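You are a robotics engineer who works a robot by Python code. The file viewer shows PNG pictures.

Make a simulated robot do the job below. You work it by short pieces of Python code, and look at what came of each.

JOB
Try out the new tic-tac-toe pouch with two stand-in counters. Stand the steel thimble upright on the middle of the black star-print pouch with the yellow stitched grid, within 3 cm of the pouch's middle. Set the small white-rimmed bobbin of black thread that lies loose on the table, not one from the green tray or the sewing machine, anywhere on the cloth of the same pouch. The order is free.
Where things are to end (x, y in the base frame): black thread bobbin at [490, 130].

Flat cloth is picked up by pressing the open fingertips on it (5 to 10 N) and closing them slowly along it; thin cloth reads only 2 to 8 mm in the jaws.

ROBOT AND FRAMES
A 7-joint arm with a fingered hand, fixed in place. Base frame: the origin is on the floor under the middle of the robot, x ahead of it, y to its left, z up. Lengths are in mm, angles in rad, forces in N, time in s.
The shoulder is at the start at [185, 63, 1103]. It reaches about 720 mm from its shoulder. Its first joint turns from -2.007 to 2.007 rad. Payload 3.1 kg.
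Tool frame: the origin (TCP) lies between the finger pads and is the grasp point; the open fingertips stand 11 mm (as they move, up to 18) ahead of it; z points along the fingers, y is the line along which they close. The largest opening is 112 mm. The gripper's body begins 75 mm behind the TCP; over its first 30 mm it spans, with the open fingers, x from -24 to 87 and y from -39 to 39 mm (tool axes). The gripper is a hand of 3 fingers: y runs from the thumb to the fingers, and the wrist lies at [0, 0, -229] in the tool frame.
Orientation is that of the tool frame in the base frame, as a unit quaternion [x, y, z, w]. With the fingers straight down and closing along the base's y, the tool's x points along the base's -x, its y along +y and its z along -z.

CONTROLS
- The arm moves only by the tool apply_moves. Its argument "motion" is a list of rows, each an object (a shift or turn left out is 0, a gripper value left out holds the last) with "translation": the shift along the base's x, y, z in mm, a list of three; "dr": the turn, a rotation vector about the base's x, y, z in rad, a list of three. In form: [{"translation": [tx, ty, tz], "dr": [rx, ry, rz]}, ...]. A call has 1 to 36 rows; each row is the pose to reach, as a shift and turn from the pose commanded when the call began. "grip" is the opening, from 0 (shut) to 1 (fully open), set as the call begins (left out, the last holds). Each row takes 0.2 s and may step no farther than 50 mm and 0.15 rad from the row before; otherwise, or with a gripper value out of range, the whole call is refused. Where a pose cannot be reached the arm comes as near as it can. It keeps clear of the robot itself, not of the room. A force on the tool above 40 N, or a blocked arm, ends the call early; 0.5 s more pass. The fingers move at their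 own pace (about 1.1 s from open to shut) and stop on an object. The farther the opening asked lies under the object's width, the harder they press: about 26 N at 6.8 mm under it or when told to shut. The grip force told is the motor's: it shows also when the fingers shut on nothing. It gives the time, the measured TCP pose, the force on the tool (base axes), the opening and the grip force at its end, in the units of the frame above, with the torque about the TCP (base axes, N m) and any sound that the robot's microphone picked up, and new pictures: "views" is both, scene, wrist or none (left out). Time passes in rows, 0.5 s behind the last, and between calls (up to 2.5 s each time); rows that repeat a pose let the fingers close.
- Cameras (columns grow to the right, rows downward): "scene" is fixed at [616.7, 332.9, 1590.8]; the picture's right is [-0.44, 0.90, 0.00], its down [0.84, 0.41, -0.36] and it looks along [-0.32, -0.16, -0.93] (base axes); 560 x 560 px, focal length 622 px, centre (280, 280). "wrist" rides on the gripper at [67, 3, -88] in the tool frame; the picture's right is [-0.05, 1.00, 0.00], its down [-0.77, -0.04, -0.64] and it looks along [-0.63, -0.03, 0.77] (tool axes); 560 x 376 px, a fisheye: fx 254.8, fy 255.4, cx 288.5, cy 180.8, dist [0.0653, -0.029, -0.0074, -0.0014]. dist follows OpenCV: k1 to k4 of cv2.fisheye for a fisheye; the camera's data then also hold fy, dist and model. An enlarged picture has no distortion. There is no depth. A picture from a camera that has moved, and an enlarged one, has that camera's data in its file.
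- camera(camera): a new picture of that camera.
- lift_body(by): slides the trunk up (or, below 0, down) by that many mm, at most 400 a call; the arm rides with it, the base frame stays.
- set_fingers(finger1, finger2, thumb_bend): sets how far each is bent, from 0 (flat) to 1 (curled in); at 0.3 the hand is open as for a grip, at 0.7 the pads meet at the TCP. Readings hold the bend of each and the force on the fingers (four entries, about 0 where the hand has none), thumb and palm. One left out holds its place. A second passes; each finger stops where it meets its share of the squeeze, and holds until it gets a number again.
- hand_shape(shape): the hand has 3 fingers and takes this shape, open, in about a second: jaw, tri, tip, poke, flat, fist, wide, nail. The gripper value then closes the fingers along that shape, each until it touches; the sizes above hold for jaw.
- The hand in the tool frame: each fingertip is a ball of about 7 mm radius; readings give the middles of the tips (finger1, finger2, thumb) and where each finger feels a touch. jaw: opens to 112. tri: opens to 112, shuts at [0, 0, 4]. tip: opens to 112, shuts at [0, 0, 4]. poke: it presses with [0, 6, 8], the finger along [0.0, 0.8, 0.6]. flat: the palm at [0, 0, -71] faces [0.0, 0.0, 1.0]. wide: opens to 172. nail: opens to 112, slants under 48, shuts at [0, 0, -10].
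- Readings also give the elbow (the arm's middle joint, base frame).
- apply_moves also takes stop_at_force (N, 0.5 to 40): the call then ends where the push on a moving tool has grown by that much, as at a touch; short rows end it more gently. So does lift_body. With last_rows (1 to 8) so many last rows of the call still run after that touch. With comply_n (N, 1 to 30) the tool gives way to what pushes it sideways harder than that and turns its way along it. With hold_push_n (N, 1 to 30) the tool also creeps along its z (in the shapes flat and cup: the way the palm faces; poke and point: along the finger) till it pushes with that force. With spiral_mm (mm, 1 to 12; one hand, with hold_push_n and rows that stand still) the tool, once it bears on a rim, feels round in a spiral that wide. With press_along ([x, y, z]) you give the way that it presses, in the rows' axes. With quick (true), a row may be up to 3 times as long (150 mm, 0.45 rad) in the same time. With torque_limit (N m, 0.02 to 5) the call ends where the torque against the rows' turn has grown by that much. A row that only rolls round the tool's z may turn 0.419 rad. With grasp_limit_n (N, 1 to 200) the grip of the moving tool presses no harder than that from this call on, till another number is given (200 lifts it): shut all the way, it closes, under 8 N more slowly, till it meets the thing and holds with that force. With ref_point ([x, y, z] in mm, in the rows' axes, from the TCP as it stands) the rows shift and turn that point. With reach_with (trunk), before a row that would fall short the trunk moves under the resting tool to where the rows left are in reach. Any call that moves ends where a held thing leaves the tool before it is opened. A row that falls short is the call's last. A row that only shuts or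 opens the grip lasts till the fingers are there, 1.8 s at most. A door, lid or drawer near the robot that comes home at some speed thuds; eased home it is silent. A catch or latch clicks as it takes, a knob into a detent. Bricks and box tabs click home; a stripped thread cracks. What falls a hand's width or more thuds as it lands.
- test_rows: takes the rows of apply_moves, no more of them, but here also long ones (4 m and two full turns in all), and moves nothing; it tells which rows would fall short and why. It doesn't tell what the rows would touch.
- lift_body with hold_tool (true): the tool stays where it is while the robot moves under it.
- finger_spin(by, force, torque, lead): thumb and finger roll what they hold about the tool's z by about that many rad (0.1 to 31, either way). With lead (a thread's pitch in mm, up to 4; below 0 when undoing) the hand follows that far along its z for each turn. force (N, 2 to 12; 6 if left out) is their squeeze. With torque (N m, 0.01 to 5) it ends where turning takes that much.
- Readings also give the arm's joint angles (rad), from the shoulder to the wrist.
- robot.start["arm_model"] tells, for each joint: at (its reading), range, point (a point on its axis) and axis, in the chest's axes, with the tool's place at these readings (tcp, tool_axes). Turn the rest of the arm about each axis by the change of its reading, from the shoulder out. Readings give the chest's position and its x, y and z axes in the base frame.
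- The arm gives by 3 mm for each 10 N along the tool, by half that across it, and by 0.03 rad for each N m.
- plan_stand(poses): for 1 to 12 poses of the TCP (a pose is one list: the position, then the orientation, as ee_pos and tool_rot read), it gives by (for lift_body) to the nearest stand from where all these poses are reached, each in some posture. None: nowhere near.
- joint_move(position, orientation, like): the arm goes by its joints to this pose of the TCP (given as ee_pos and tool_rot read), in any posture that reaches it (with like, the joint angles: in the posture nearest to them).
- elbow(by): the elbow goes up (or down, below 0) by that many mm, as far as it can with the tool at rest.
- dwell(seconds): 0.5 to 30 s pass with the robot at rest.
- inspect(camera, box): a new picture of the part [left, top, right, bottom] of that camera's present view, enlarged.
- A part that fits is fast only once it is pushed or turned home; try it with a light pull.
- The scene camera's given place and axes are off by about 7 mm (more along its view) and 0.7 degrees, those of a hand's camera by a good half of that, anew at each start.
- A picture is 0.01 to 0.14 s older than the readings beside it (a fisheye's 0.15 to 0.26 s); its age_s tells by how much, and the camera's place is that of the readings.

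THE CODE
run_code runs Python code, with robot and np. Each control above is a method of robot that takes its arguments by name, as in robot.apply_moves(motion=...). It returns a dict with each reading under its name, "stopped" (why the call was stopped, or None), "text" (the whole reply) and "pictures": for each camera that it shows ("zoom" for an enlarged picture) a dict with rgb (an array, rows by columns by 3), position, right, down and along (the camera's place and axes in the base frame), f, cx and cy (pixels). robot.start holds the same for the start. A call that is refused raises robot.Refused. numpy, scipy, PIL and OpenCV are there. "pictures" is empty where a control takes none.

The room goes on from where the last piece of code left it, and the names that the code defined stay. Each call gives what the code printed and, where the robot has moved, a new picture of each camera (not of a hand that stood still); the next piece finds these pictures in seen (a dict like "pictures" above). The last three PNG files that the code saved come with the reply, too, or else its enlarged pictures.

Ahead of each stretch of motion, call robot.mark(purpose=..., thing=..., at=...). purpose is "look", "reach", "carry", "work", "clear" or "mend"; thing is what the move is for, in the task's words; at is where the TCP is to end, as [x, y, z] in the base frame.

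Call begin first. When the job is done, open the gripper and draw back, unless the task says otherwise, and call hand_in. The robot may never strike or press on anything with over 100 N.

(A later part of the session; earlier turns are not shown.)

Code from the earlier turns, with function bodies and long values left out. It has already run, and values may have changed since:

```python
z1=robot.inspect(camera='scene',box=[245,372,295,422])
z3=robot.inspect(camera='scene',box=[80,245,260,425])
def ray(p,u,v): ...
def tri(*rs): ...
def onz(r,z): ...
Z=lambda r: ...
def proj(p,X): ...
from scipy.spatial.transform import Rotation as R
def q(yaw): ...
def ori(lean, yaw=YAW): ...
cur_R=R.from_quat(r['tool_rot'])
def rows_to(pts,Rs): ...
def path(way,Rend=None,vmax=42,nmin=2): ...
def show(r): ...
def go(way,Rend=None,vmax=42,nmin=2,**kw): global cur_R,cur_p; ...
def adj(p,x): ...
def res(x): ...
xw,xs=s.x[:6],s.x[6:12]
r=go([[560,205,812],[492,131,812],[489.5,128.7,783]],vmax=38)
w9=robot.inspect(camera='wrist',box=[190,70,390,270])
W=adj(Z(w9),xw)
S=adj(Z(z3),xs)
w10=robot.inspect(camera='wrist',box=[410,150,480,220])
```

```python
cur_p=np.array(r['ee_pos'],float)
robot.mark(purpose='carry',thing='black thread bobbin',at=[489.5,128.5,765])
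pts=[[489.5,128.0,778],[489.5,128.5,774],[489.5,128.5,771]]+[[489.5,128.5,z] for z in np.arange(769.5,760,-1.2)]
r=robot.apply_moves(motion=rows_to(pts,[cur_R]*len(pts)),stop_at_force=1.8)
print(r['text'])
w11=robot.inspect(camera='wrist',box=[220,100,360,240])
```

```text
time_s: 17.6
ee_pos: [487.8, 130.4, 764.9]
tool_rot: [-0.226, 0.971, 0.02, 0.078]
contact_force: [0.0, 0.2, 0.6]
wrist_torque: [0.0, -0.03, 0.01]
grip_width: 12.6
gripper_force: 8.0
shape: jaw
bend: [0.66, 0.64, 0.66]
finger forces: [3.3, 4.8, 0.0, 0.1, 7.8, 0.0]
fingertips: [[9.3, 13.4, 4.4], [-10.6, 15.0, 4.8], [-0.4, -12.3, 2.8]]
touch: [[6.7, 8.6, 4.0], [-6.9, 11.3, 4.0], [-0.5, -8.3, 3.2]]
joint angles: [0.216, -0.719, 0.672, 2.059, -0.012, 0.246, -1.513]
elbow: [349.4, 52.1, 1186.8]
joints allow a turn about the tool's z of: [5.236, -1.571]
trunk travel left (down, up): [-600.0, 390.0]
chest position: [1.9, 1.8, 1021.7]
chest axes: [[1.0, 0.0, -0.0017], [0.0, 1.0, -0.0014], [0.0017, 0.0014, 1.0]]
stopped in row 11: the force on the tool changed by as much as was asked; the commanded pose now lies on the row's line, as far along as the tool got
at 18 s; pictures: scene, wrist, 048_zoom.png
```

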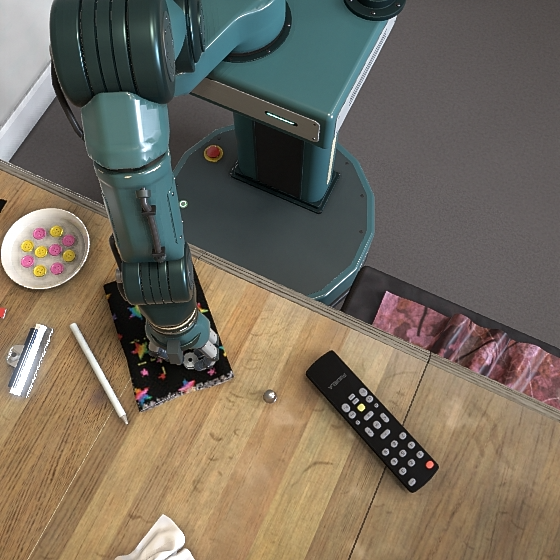

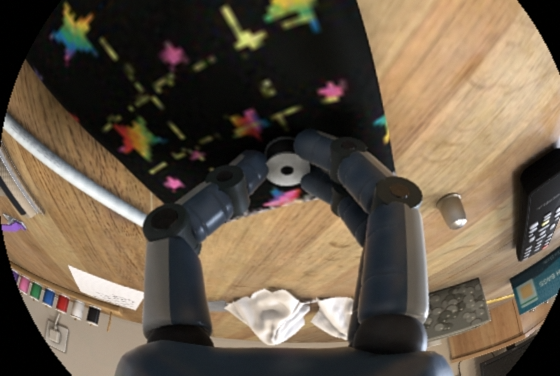

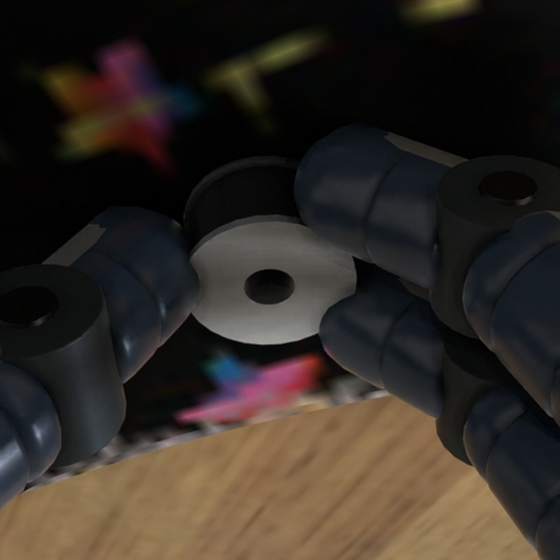

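```python
print('thimble',tri(ray(adj(Z(w10),xw),212,236),ray(adj(Z(z1),xs),279,277)),tri(ray(adj(Z(w10),xw),286,359),ray(adj(Z(z1),xs),276.5,249)))
cur_p=np.array(r['ee_pos'],float)
robot.mark(purpose='clear',thing='black thread bobbin',at=list(cur_p+[0,0,22]))
pts=[cur_p+[0,0,z] for z in (0.8,2,8,22)]
r=robot.apply_moves(motion=rows_to(pts,[cur_R]*4),grip=0.33);cur_p=pts[-1];show(r)
robot.mark(purpose='reach',thing='steel thimble',at=[485.8,249.8,805])
r=go([cur_p+[0,15,35],[486,240,825],[485.8,249.8,805]],ori(0),vmax=38)
w12=robot.inspect(camera='wrist',box=[220,60,360,200])
z4=robot.inspect(camera='scene',box=[80,245,260,425])
```

```text
thimble (array([485.2, 251.3, 749.1]), [0.5, 0.5]) (array([485.2, 251.3, 767.3]), [0.5, 0.5])
stopped None
time_s 20.3
ee_pos [488.8, 130.0, 785.5]
tool_rot [-0.226, 0.971, 0.02, 0.078]
contact_force [-0.2, -0.5, -0.4]
grip_width 38.1
gripper_force 0.0
finger forces [0.0, 0.0, 0.0, 0.0, 0.1, 0.1]
fingertips [[9.7, 24.9, 4.0], [-9.2, 25.3, 4.7], [-0.1, -26.9, 2.5]]
stopped None
time_s 21.9
ee_pos [485.6, 248.1, 803.4]
tool_rot [-0.227, 0.974, -0.002, 0.001]
contact_force [0.1, 0.6, 0.3]
grip_width 38.1
gripper_force 0.0
finger forces [0.0, 0.0, 0.0, 0.0, 0.1, 0.0]
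fingertips [[9.7, 24.9, 4.0], [-9.2, 25.3, 4.7], [-0.1, -26.9, 2.5]]
at 22 s; pictures: scene, wrist, 052_zoom.png, 053_zoom.png
```

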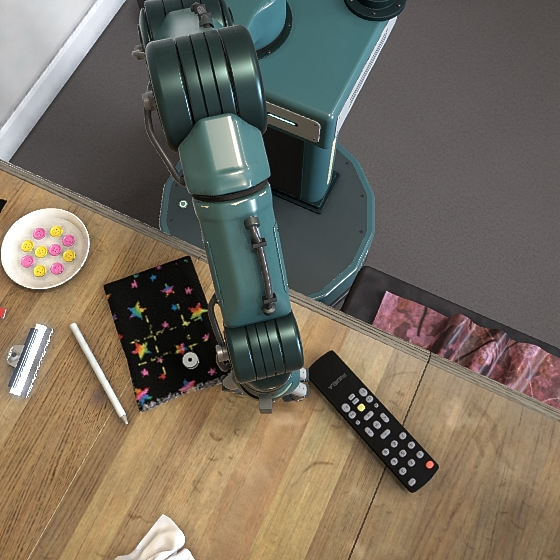

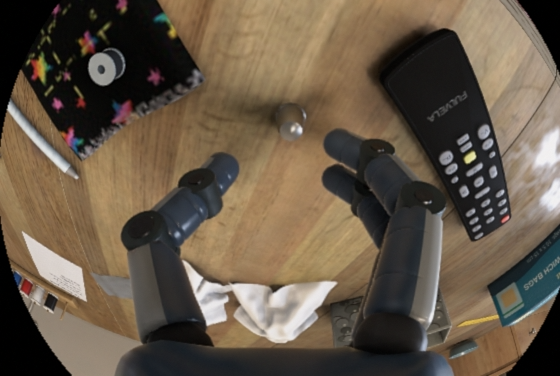

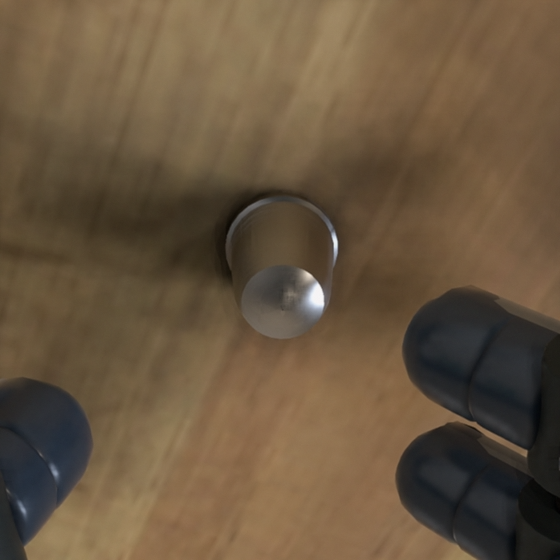

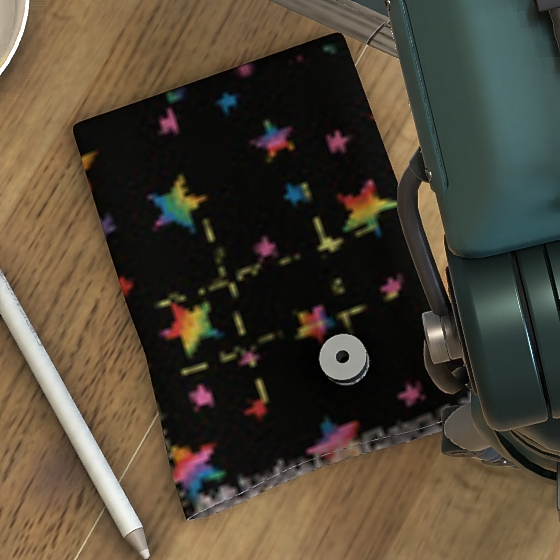

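```python
W=adj(Z(w12),xw);S=adj(Z(z4),xs)
T,e=tri(ray(W,282.5,301),ray(adj(Z(w10),xw),286,359),ray(adj(Z(z1),xs),276.5,249));print(T,e)
print(tri(ray(W,282,247),ray(adj(Z(w10),xw),212,236),ray(adj(Z(z1),xs),279,277)))
print('top dia',83*((T-W['position'])@W['along'])/W['f'])
print('bobbin',onz(ray(S,343,357),763))
cs=[onz(ray(S,*p),752) for p in [(73,125),(341,32),(481,410),(189,519)]];print(cs,np.mean(cs,0))
```

```text
[485.2 253.1 766.9] [2.5, 0.5, 2.1]
(array([485.2, 253.1, 748.5]), [2.5, 0.5, 2.1])
top dia 12.36244445148868
bobbin [490.1 132.5 763. ]
[array([446.8, -36. , 752. ]), array([351.4,  53.2, 752. ]), array([482.8, 195.9, 752. ]), array([579.8, 104.6, 752. ])] [465.2    79.425 752.   ]
at 22 s; pictures: none, as the robot has not moved
```

```python
print(Z(w12)['position'],onz(ray(W,282.5,301),767.3))
w13=robot.inspect(camera='wrist',box=[220,60,360,200])
print({a:b for a,b in Z(w13).items() if a!='rgb'})
print({k:v for k,v in w13.items() if k not in('pictures',)})
Rm=R.from_quat(r['tool_rot']);pm=np.array(r['ee_pos'])
for t in r['fingertips']: print(proj(adj(Z(w13),xw),pm+Rm.apply(t)))
```

```text
[423.8 223.5 892.2] [484.4 255.4 767.3]
{'position': array([423.8, 223.5, 892.2]), 'right': array([-0.399,  0.917, -0.003]), 'down': array([0.706, 0.309, 0.637]), 'along': array([ 0.585,  0.252, -0.771]), 'f': 933.7, 'cx': 273.5, 'cy': 485.0, 'age_s': 0.237}
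{'stopped': None, 'text': '3.66 times; it has an f, cx and cy of its own', '3.66 times; it has an f, cx and cy of its own': ''}
[435.405 338.258]
[428.848 464.436]
[  1.677 434.294]
at 22 s; pictures: 055_zoom.png
```

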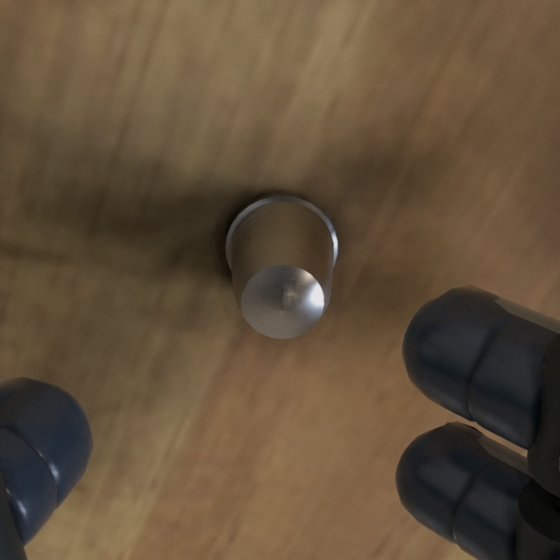

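```python
cur_p=np.array(r['ee_pos'],float)
robot.mark(purpose='reach',thing='steel thimble',at=[486,250.5,765])
r=go([[486,250.5,795],[486,250.5,765.3]],vmax=13)
w14=robot.inspect(camera='wrist',box=[220,100,360,240])
print(Z(w14)['position'])
```

```text
stopped None
time_s 23.4
ee_pos [487.6, 251.0, 765.1]
tool_rot [-0.227, 0.974, -0.001, 0.002]
contact_force [-0.1, -0.6, -0.5]
grip_width 38.1
gripper_force 0.1
finger forces [0.0, 0.0, 0.0, 0.1, 0.1, 0.1]
fingertips [[9.7, 24.9, 4.0], [-9.2, 25.3, 4.7], [-0.1, -26.9, 2.5]]
[424.7 224.1 853.8]
at 23 s; pictures: scene, wrist, 057_zoom.png
```

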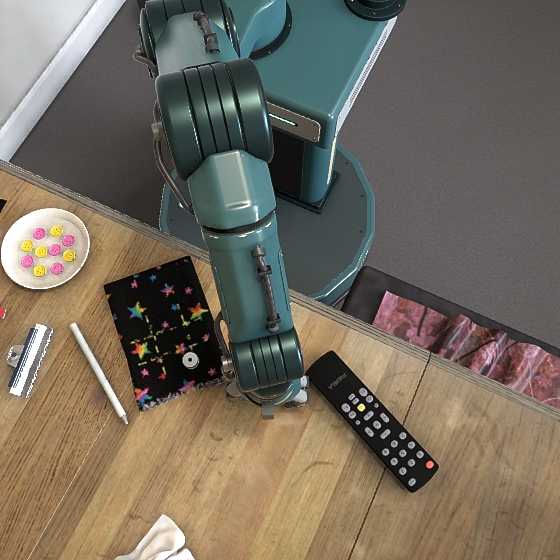

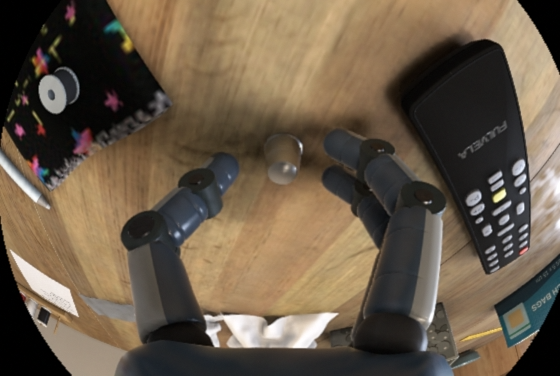

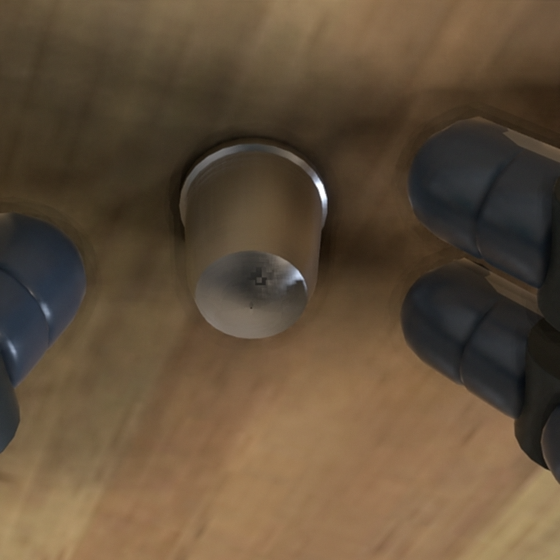

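```python
robot.mark(purpose='reach',thing='steel thimble',at=list(cur_p))
r=robot.apply_moves(motion=rows_to([cur_p]*7,[cur_R]*7),grip=0.0,grasp_limit_n=7)
show(r);print(r.get('touch'))
w15=robot.inspect(camera='wrist',box=[220,100,360,240])
```

```text
stopped None
time_s 26.1
ee_pos [487.8, 250.8, 765.2]
tool_rot [-0.227, 0.974, -0.001, 0.002]
contact_force [-0.4, -0.4, -0.2]
grip_width 8.3
gripper_force 6.7
finger forces [3.2, 1.9, 0.0, 0.1, 4.7, 0.1]
fingertips [[10.5, 11.6, 3.7], [-9.6, 6.7, 4.8], [0.8, -11.8, 3.5]]
[[6.9, 7.2, 5.3], [-4.7, 4.3, 5.0], [0.7, -5.8, 4.2]]
at 26 s; pictures: scene, wrist, 060_zoom.png
```

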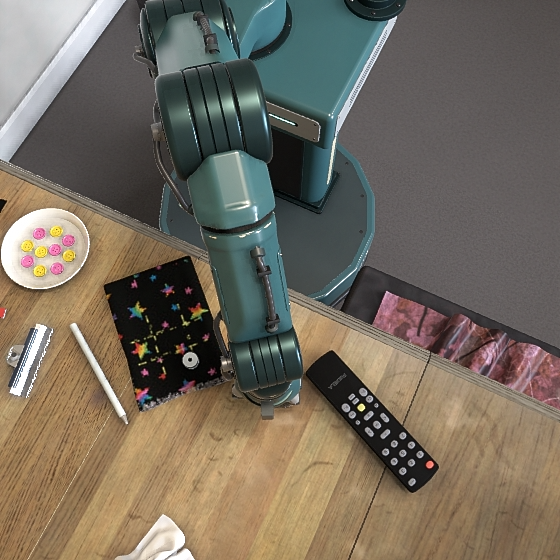

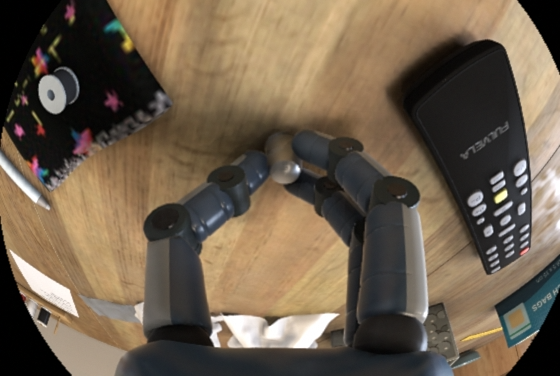

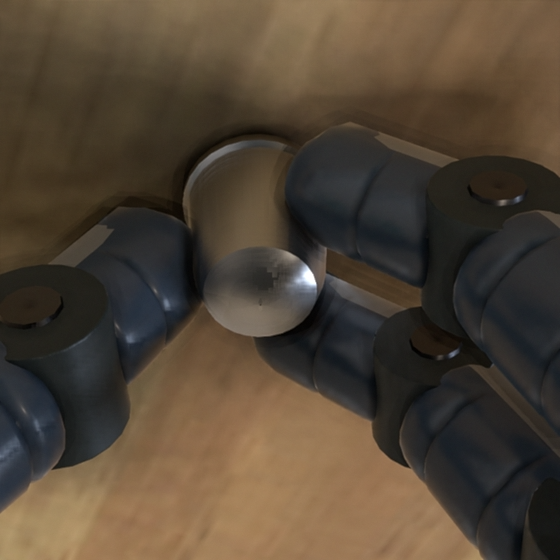

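```python
cur_p=np.array(r['ee_pos'],float)
robot.mark(purpose='carry',thing='steel thimble',at=[468,79,767])
r=go([cur_p+[0,0,45],cur_p+[0,-10,55],[470,100,825],[468,79,815],[468,79,782]],vmax=32)
print(r.get('touch'))
w16=robot.inspect(camera='wrist',box=[220,100,360,240])
```

```text
stopped None
time_s 28.9
ee_pos [467.8, 79.4, 782.8]
tool_rot [-0.226, 0.974, -0.001, -0.001]
contact_force [-0.2, 0.1, -0.1]
grip_width 6.3
gripper_force 6.6
finger forces [5.0, 1.2, 0.0, 0.1, 5.4, 0.0]
fingertips [[10.0, 11.1, 4.3], [-9.6, 4.7, 4.0], [-0.7, -10.5, 3.4]]
[[7.2, 7.1, 5.2], [-5.1, 2.5, 3.5], [2.0, -6.2, 3.9]]
at 29 s; pictures: scene, wrist, 063_zoom.png
```

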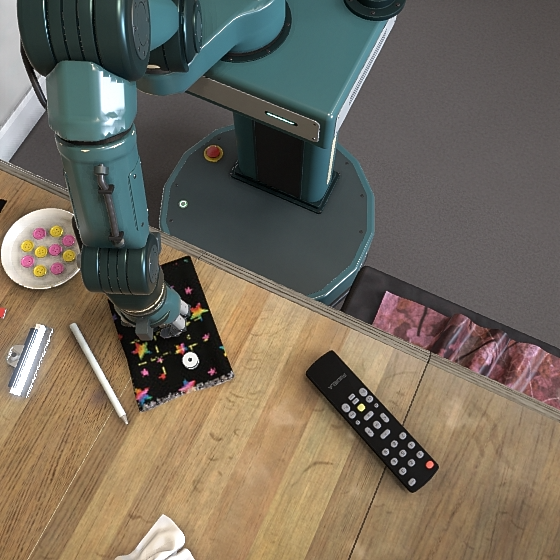

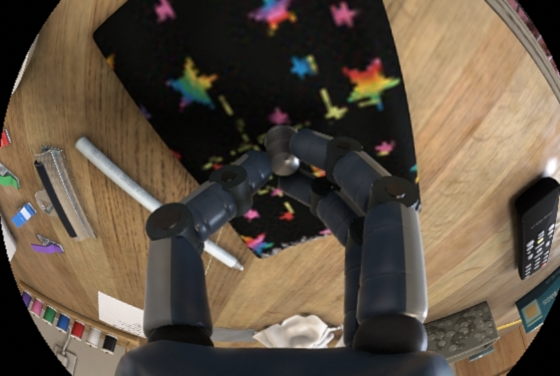

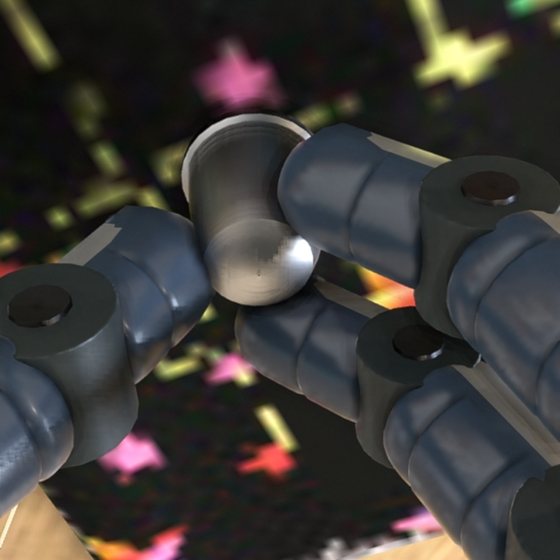

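```python
cur_p=np.array(r['ee_pos'],float)
robot.mark(purpose='carry',thing='steel thimble',at=[467.8,79.4,767])
pts=[[467.8,79.4,z] for z in [778.5,774.5,772]+list(np.arange(770.8,762,-1.1))]
r=robot.apply_moves(motion=rows_to(pts,[cur_R]*len(pts)),stop_at_force=1.5)
print(r['text'])
w17=robot.inspect(camera='wrist',box=[220,100,360,240])
```

```text
time_s: 30.6
ee_pos: [467.6, 79.4, 769.9]
tool_rot: [-0.226, 0.974, -0.001, -0.001]
contact_force: [-0.7, 0.6, 2.3]
wrist_torque: [0.02, 0.03, 0.02]
grip_width: 6.1
gripper_force: 6.5
shape: jaw
bend: [0.67, 0.71, 0.67]
finger forces: [5.8, 1.4, 0.0, 0.0, 5.9, 0.0]
fingertips: [[10.0, 11.1, 4.3], [-9.6, 4.7, 4.0], [-0.7, -10.5, 3.4]]
touch: [[8.1, 7.3, 4.1], [-4.7, 2.3, 5.2], [1.6, -5.8, 2.7]]
joint angles: [0.255, -0.654, 0.641, 2.061, 0.0, 0.44, -1.628]
elbow: [350.1, 28.3, 1192.0]
joints allow a turn about the tool's z of: [5.061, -1.396]
trunk travel left (down, up): [-600.0, 390.0]
chest position: [1.4, 1.0, 1023.5]
chest axes: [[1.0, 0.0, -0.0015], [0.0, 1.0, -0.0011], [0.0015, 0.0011, 1.0]]
stopped in row 6: the force on the tool changed by as much as was asked; the commanded pose now lies on the row's line, as far along as the tool got
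at 31 s; pictures: scene, wrist, 066_zoom.png
```

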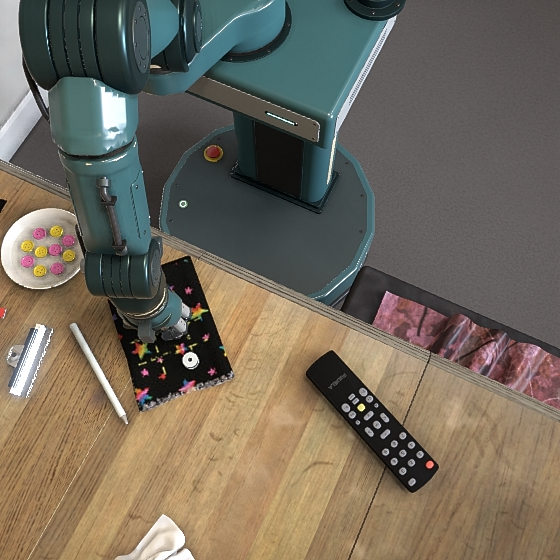

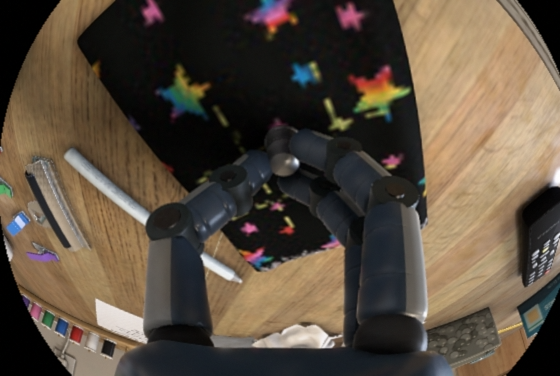

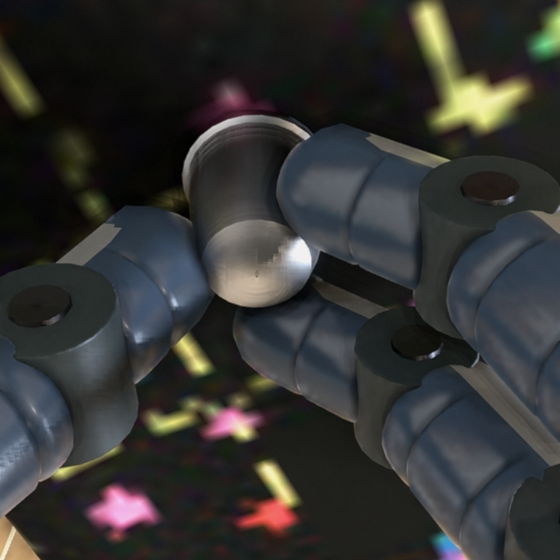

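```python
cur_p=np.array(r['ee_pos'],float)
robot.mark(purpose='clear',thing='steel thimble',at=list(cur_p+[0,0,36]))
pts=[cur_p+[0,0,z] for z in (0,0,1,7,19,36)]
r=robot.apply_moves(motion=rows_to(pts,[cur_R]*len(pts)),grip=0.36);cur_p=pts[-1];show(r)
w18=robot.inspect(camera='wrist',box=[220,60,360,200])
```

```text
stopped None
time_s 33.5
ee_pos [468.1, 79.7, 807.2]
tool_rot [-0.226, 0.974, -0.001, -0.001]
contact_force [0.1, 0.9, -1.4]
grip_width 40.2
gripper_force 0.1
finger forces [0.1, 0.1, 0.0, 0.0, 0.0, 0.0]
fingertips [[9.8, 27.2, 4.3], [-9.9, 26.3, 3.6], [-0.1, -27.0, 2.9]]
at 33 s; pictures: scene, wrist, 069_zoom.png
```

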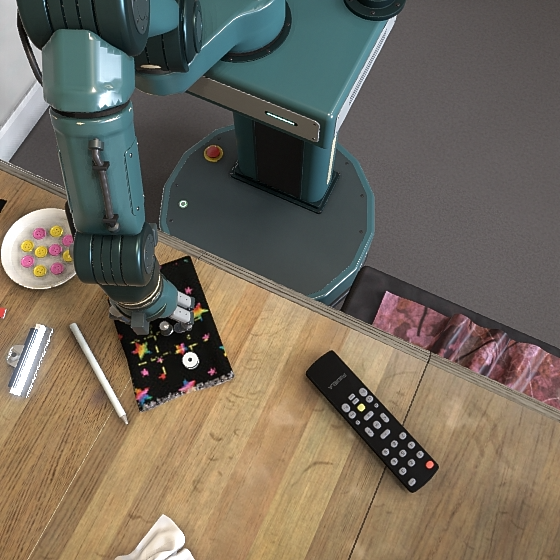

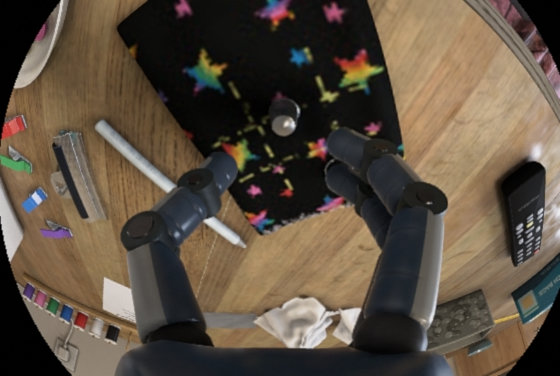

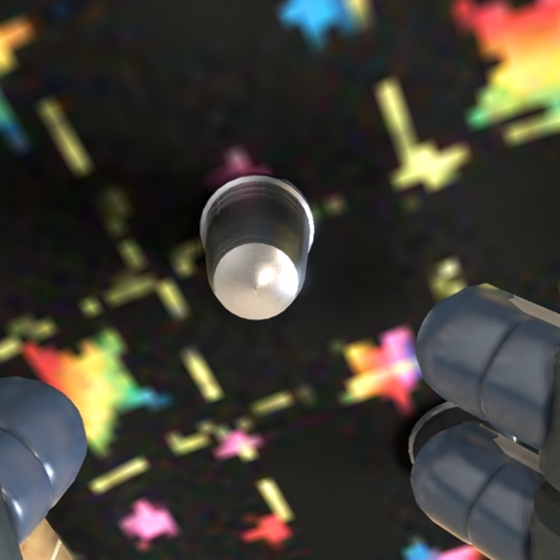

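```python
end=[430,235,890]
robot.mark(purpose='clear',thing='steel thimble',at=end)
way=[cur_p+[0,0,55],[445,170,890],end]
pts,Rs=path(way);t=robot.test_rows(motion=rows_to(pts,Rs))['text'];print(t)
if 'every row' in t:
    r=go(way,grip=1.0)
z5=robot.inspect(camera='scene',box=[80,245,260,425])
z6=robot.inspect(camera='scene',box=[145,310,210,375])
```

```text
every row is in reach
fingertips at the last pose, as now bent (base frame): [[410.0, 255.0, 887.0], [428.0, 264.0, 887.0], [443.0, 211.0, 887.0]]
stopped None
time_s 35.5
ee_pos [429.3, 235.1, 891.2]
tool_rot [-0.225, 0.974, -0.002, -0.001]
contact_force [0.0, -1.0, -0.1]
grip_width 112.1
gripper_force 0.0
finger forces [0.0, 0.0, 0.1, 0.0, 0.1, 0.0]
fingertips [[9.5, 62.8, 3.9], [-10.8, 63.2, 3.7], [0.0, -62.9, 3.7]]
at 35 s; pictures: scene, wrist, 073_zoom.png, 074_zoom.png
```

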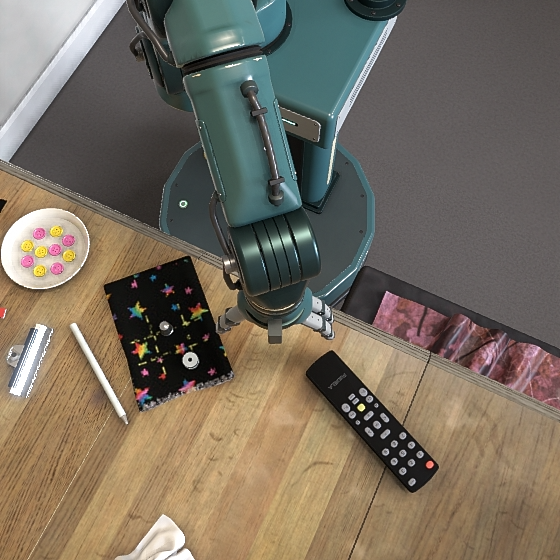

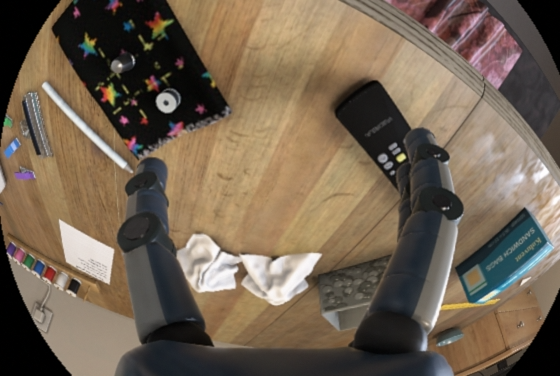

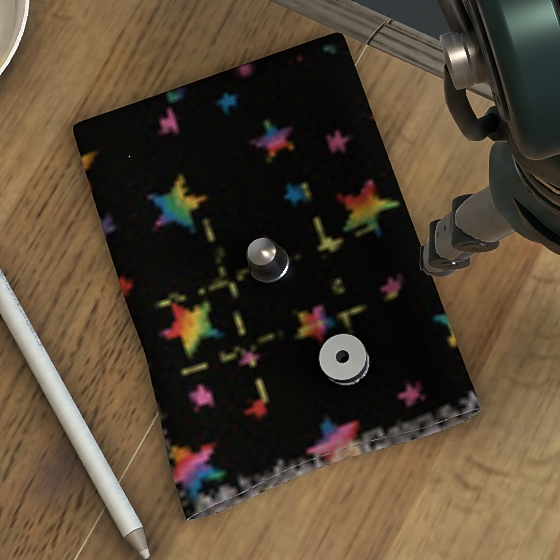

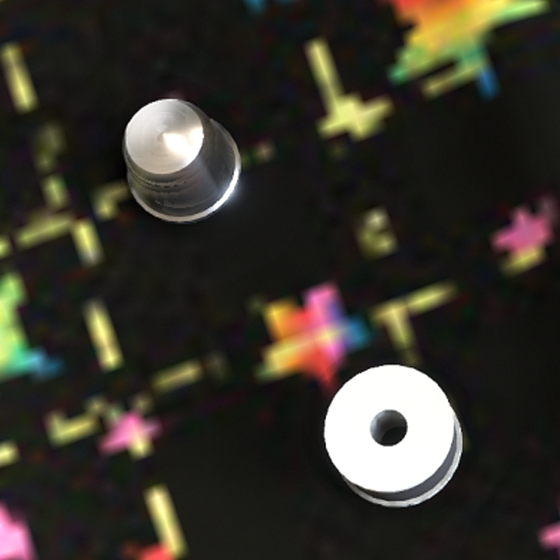

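```python
S=adj(Z(z5),xs);S6=adj(Z(z6),xs)
mid=np.mean([onz(ray(S,*p),752) for p in [(73,125),(341,32),(481,410),(189,519)]],0)
tb=onz(ray(S6,184,166),753);tt=onz(ray(S6,164,136),771);bb=onz(ray(S6,389,428),763)
print(mid,tb,tt,np.linalg.norm((tb-mid)[:2]),bb)
```

```text
[465.2    79.425 752.   ] [465.   78.8 753. ] [465.3  78.9 771. ] 0.6562202374203444 [490.1 132.4 763. ]
at 35 s; pictures: none, as the robot has not moved
```

Request:
hand_in()

```text
Handed in.
```

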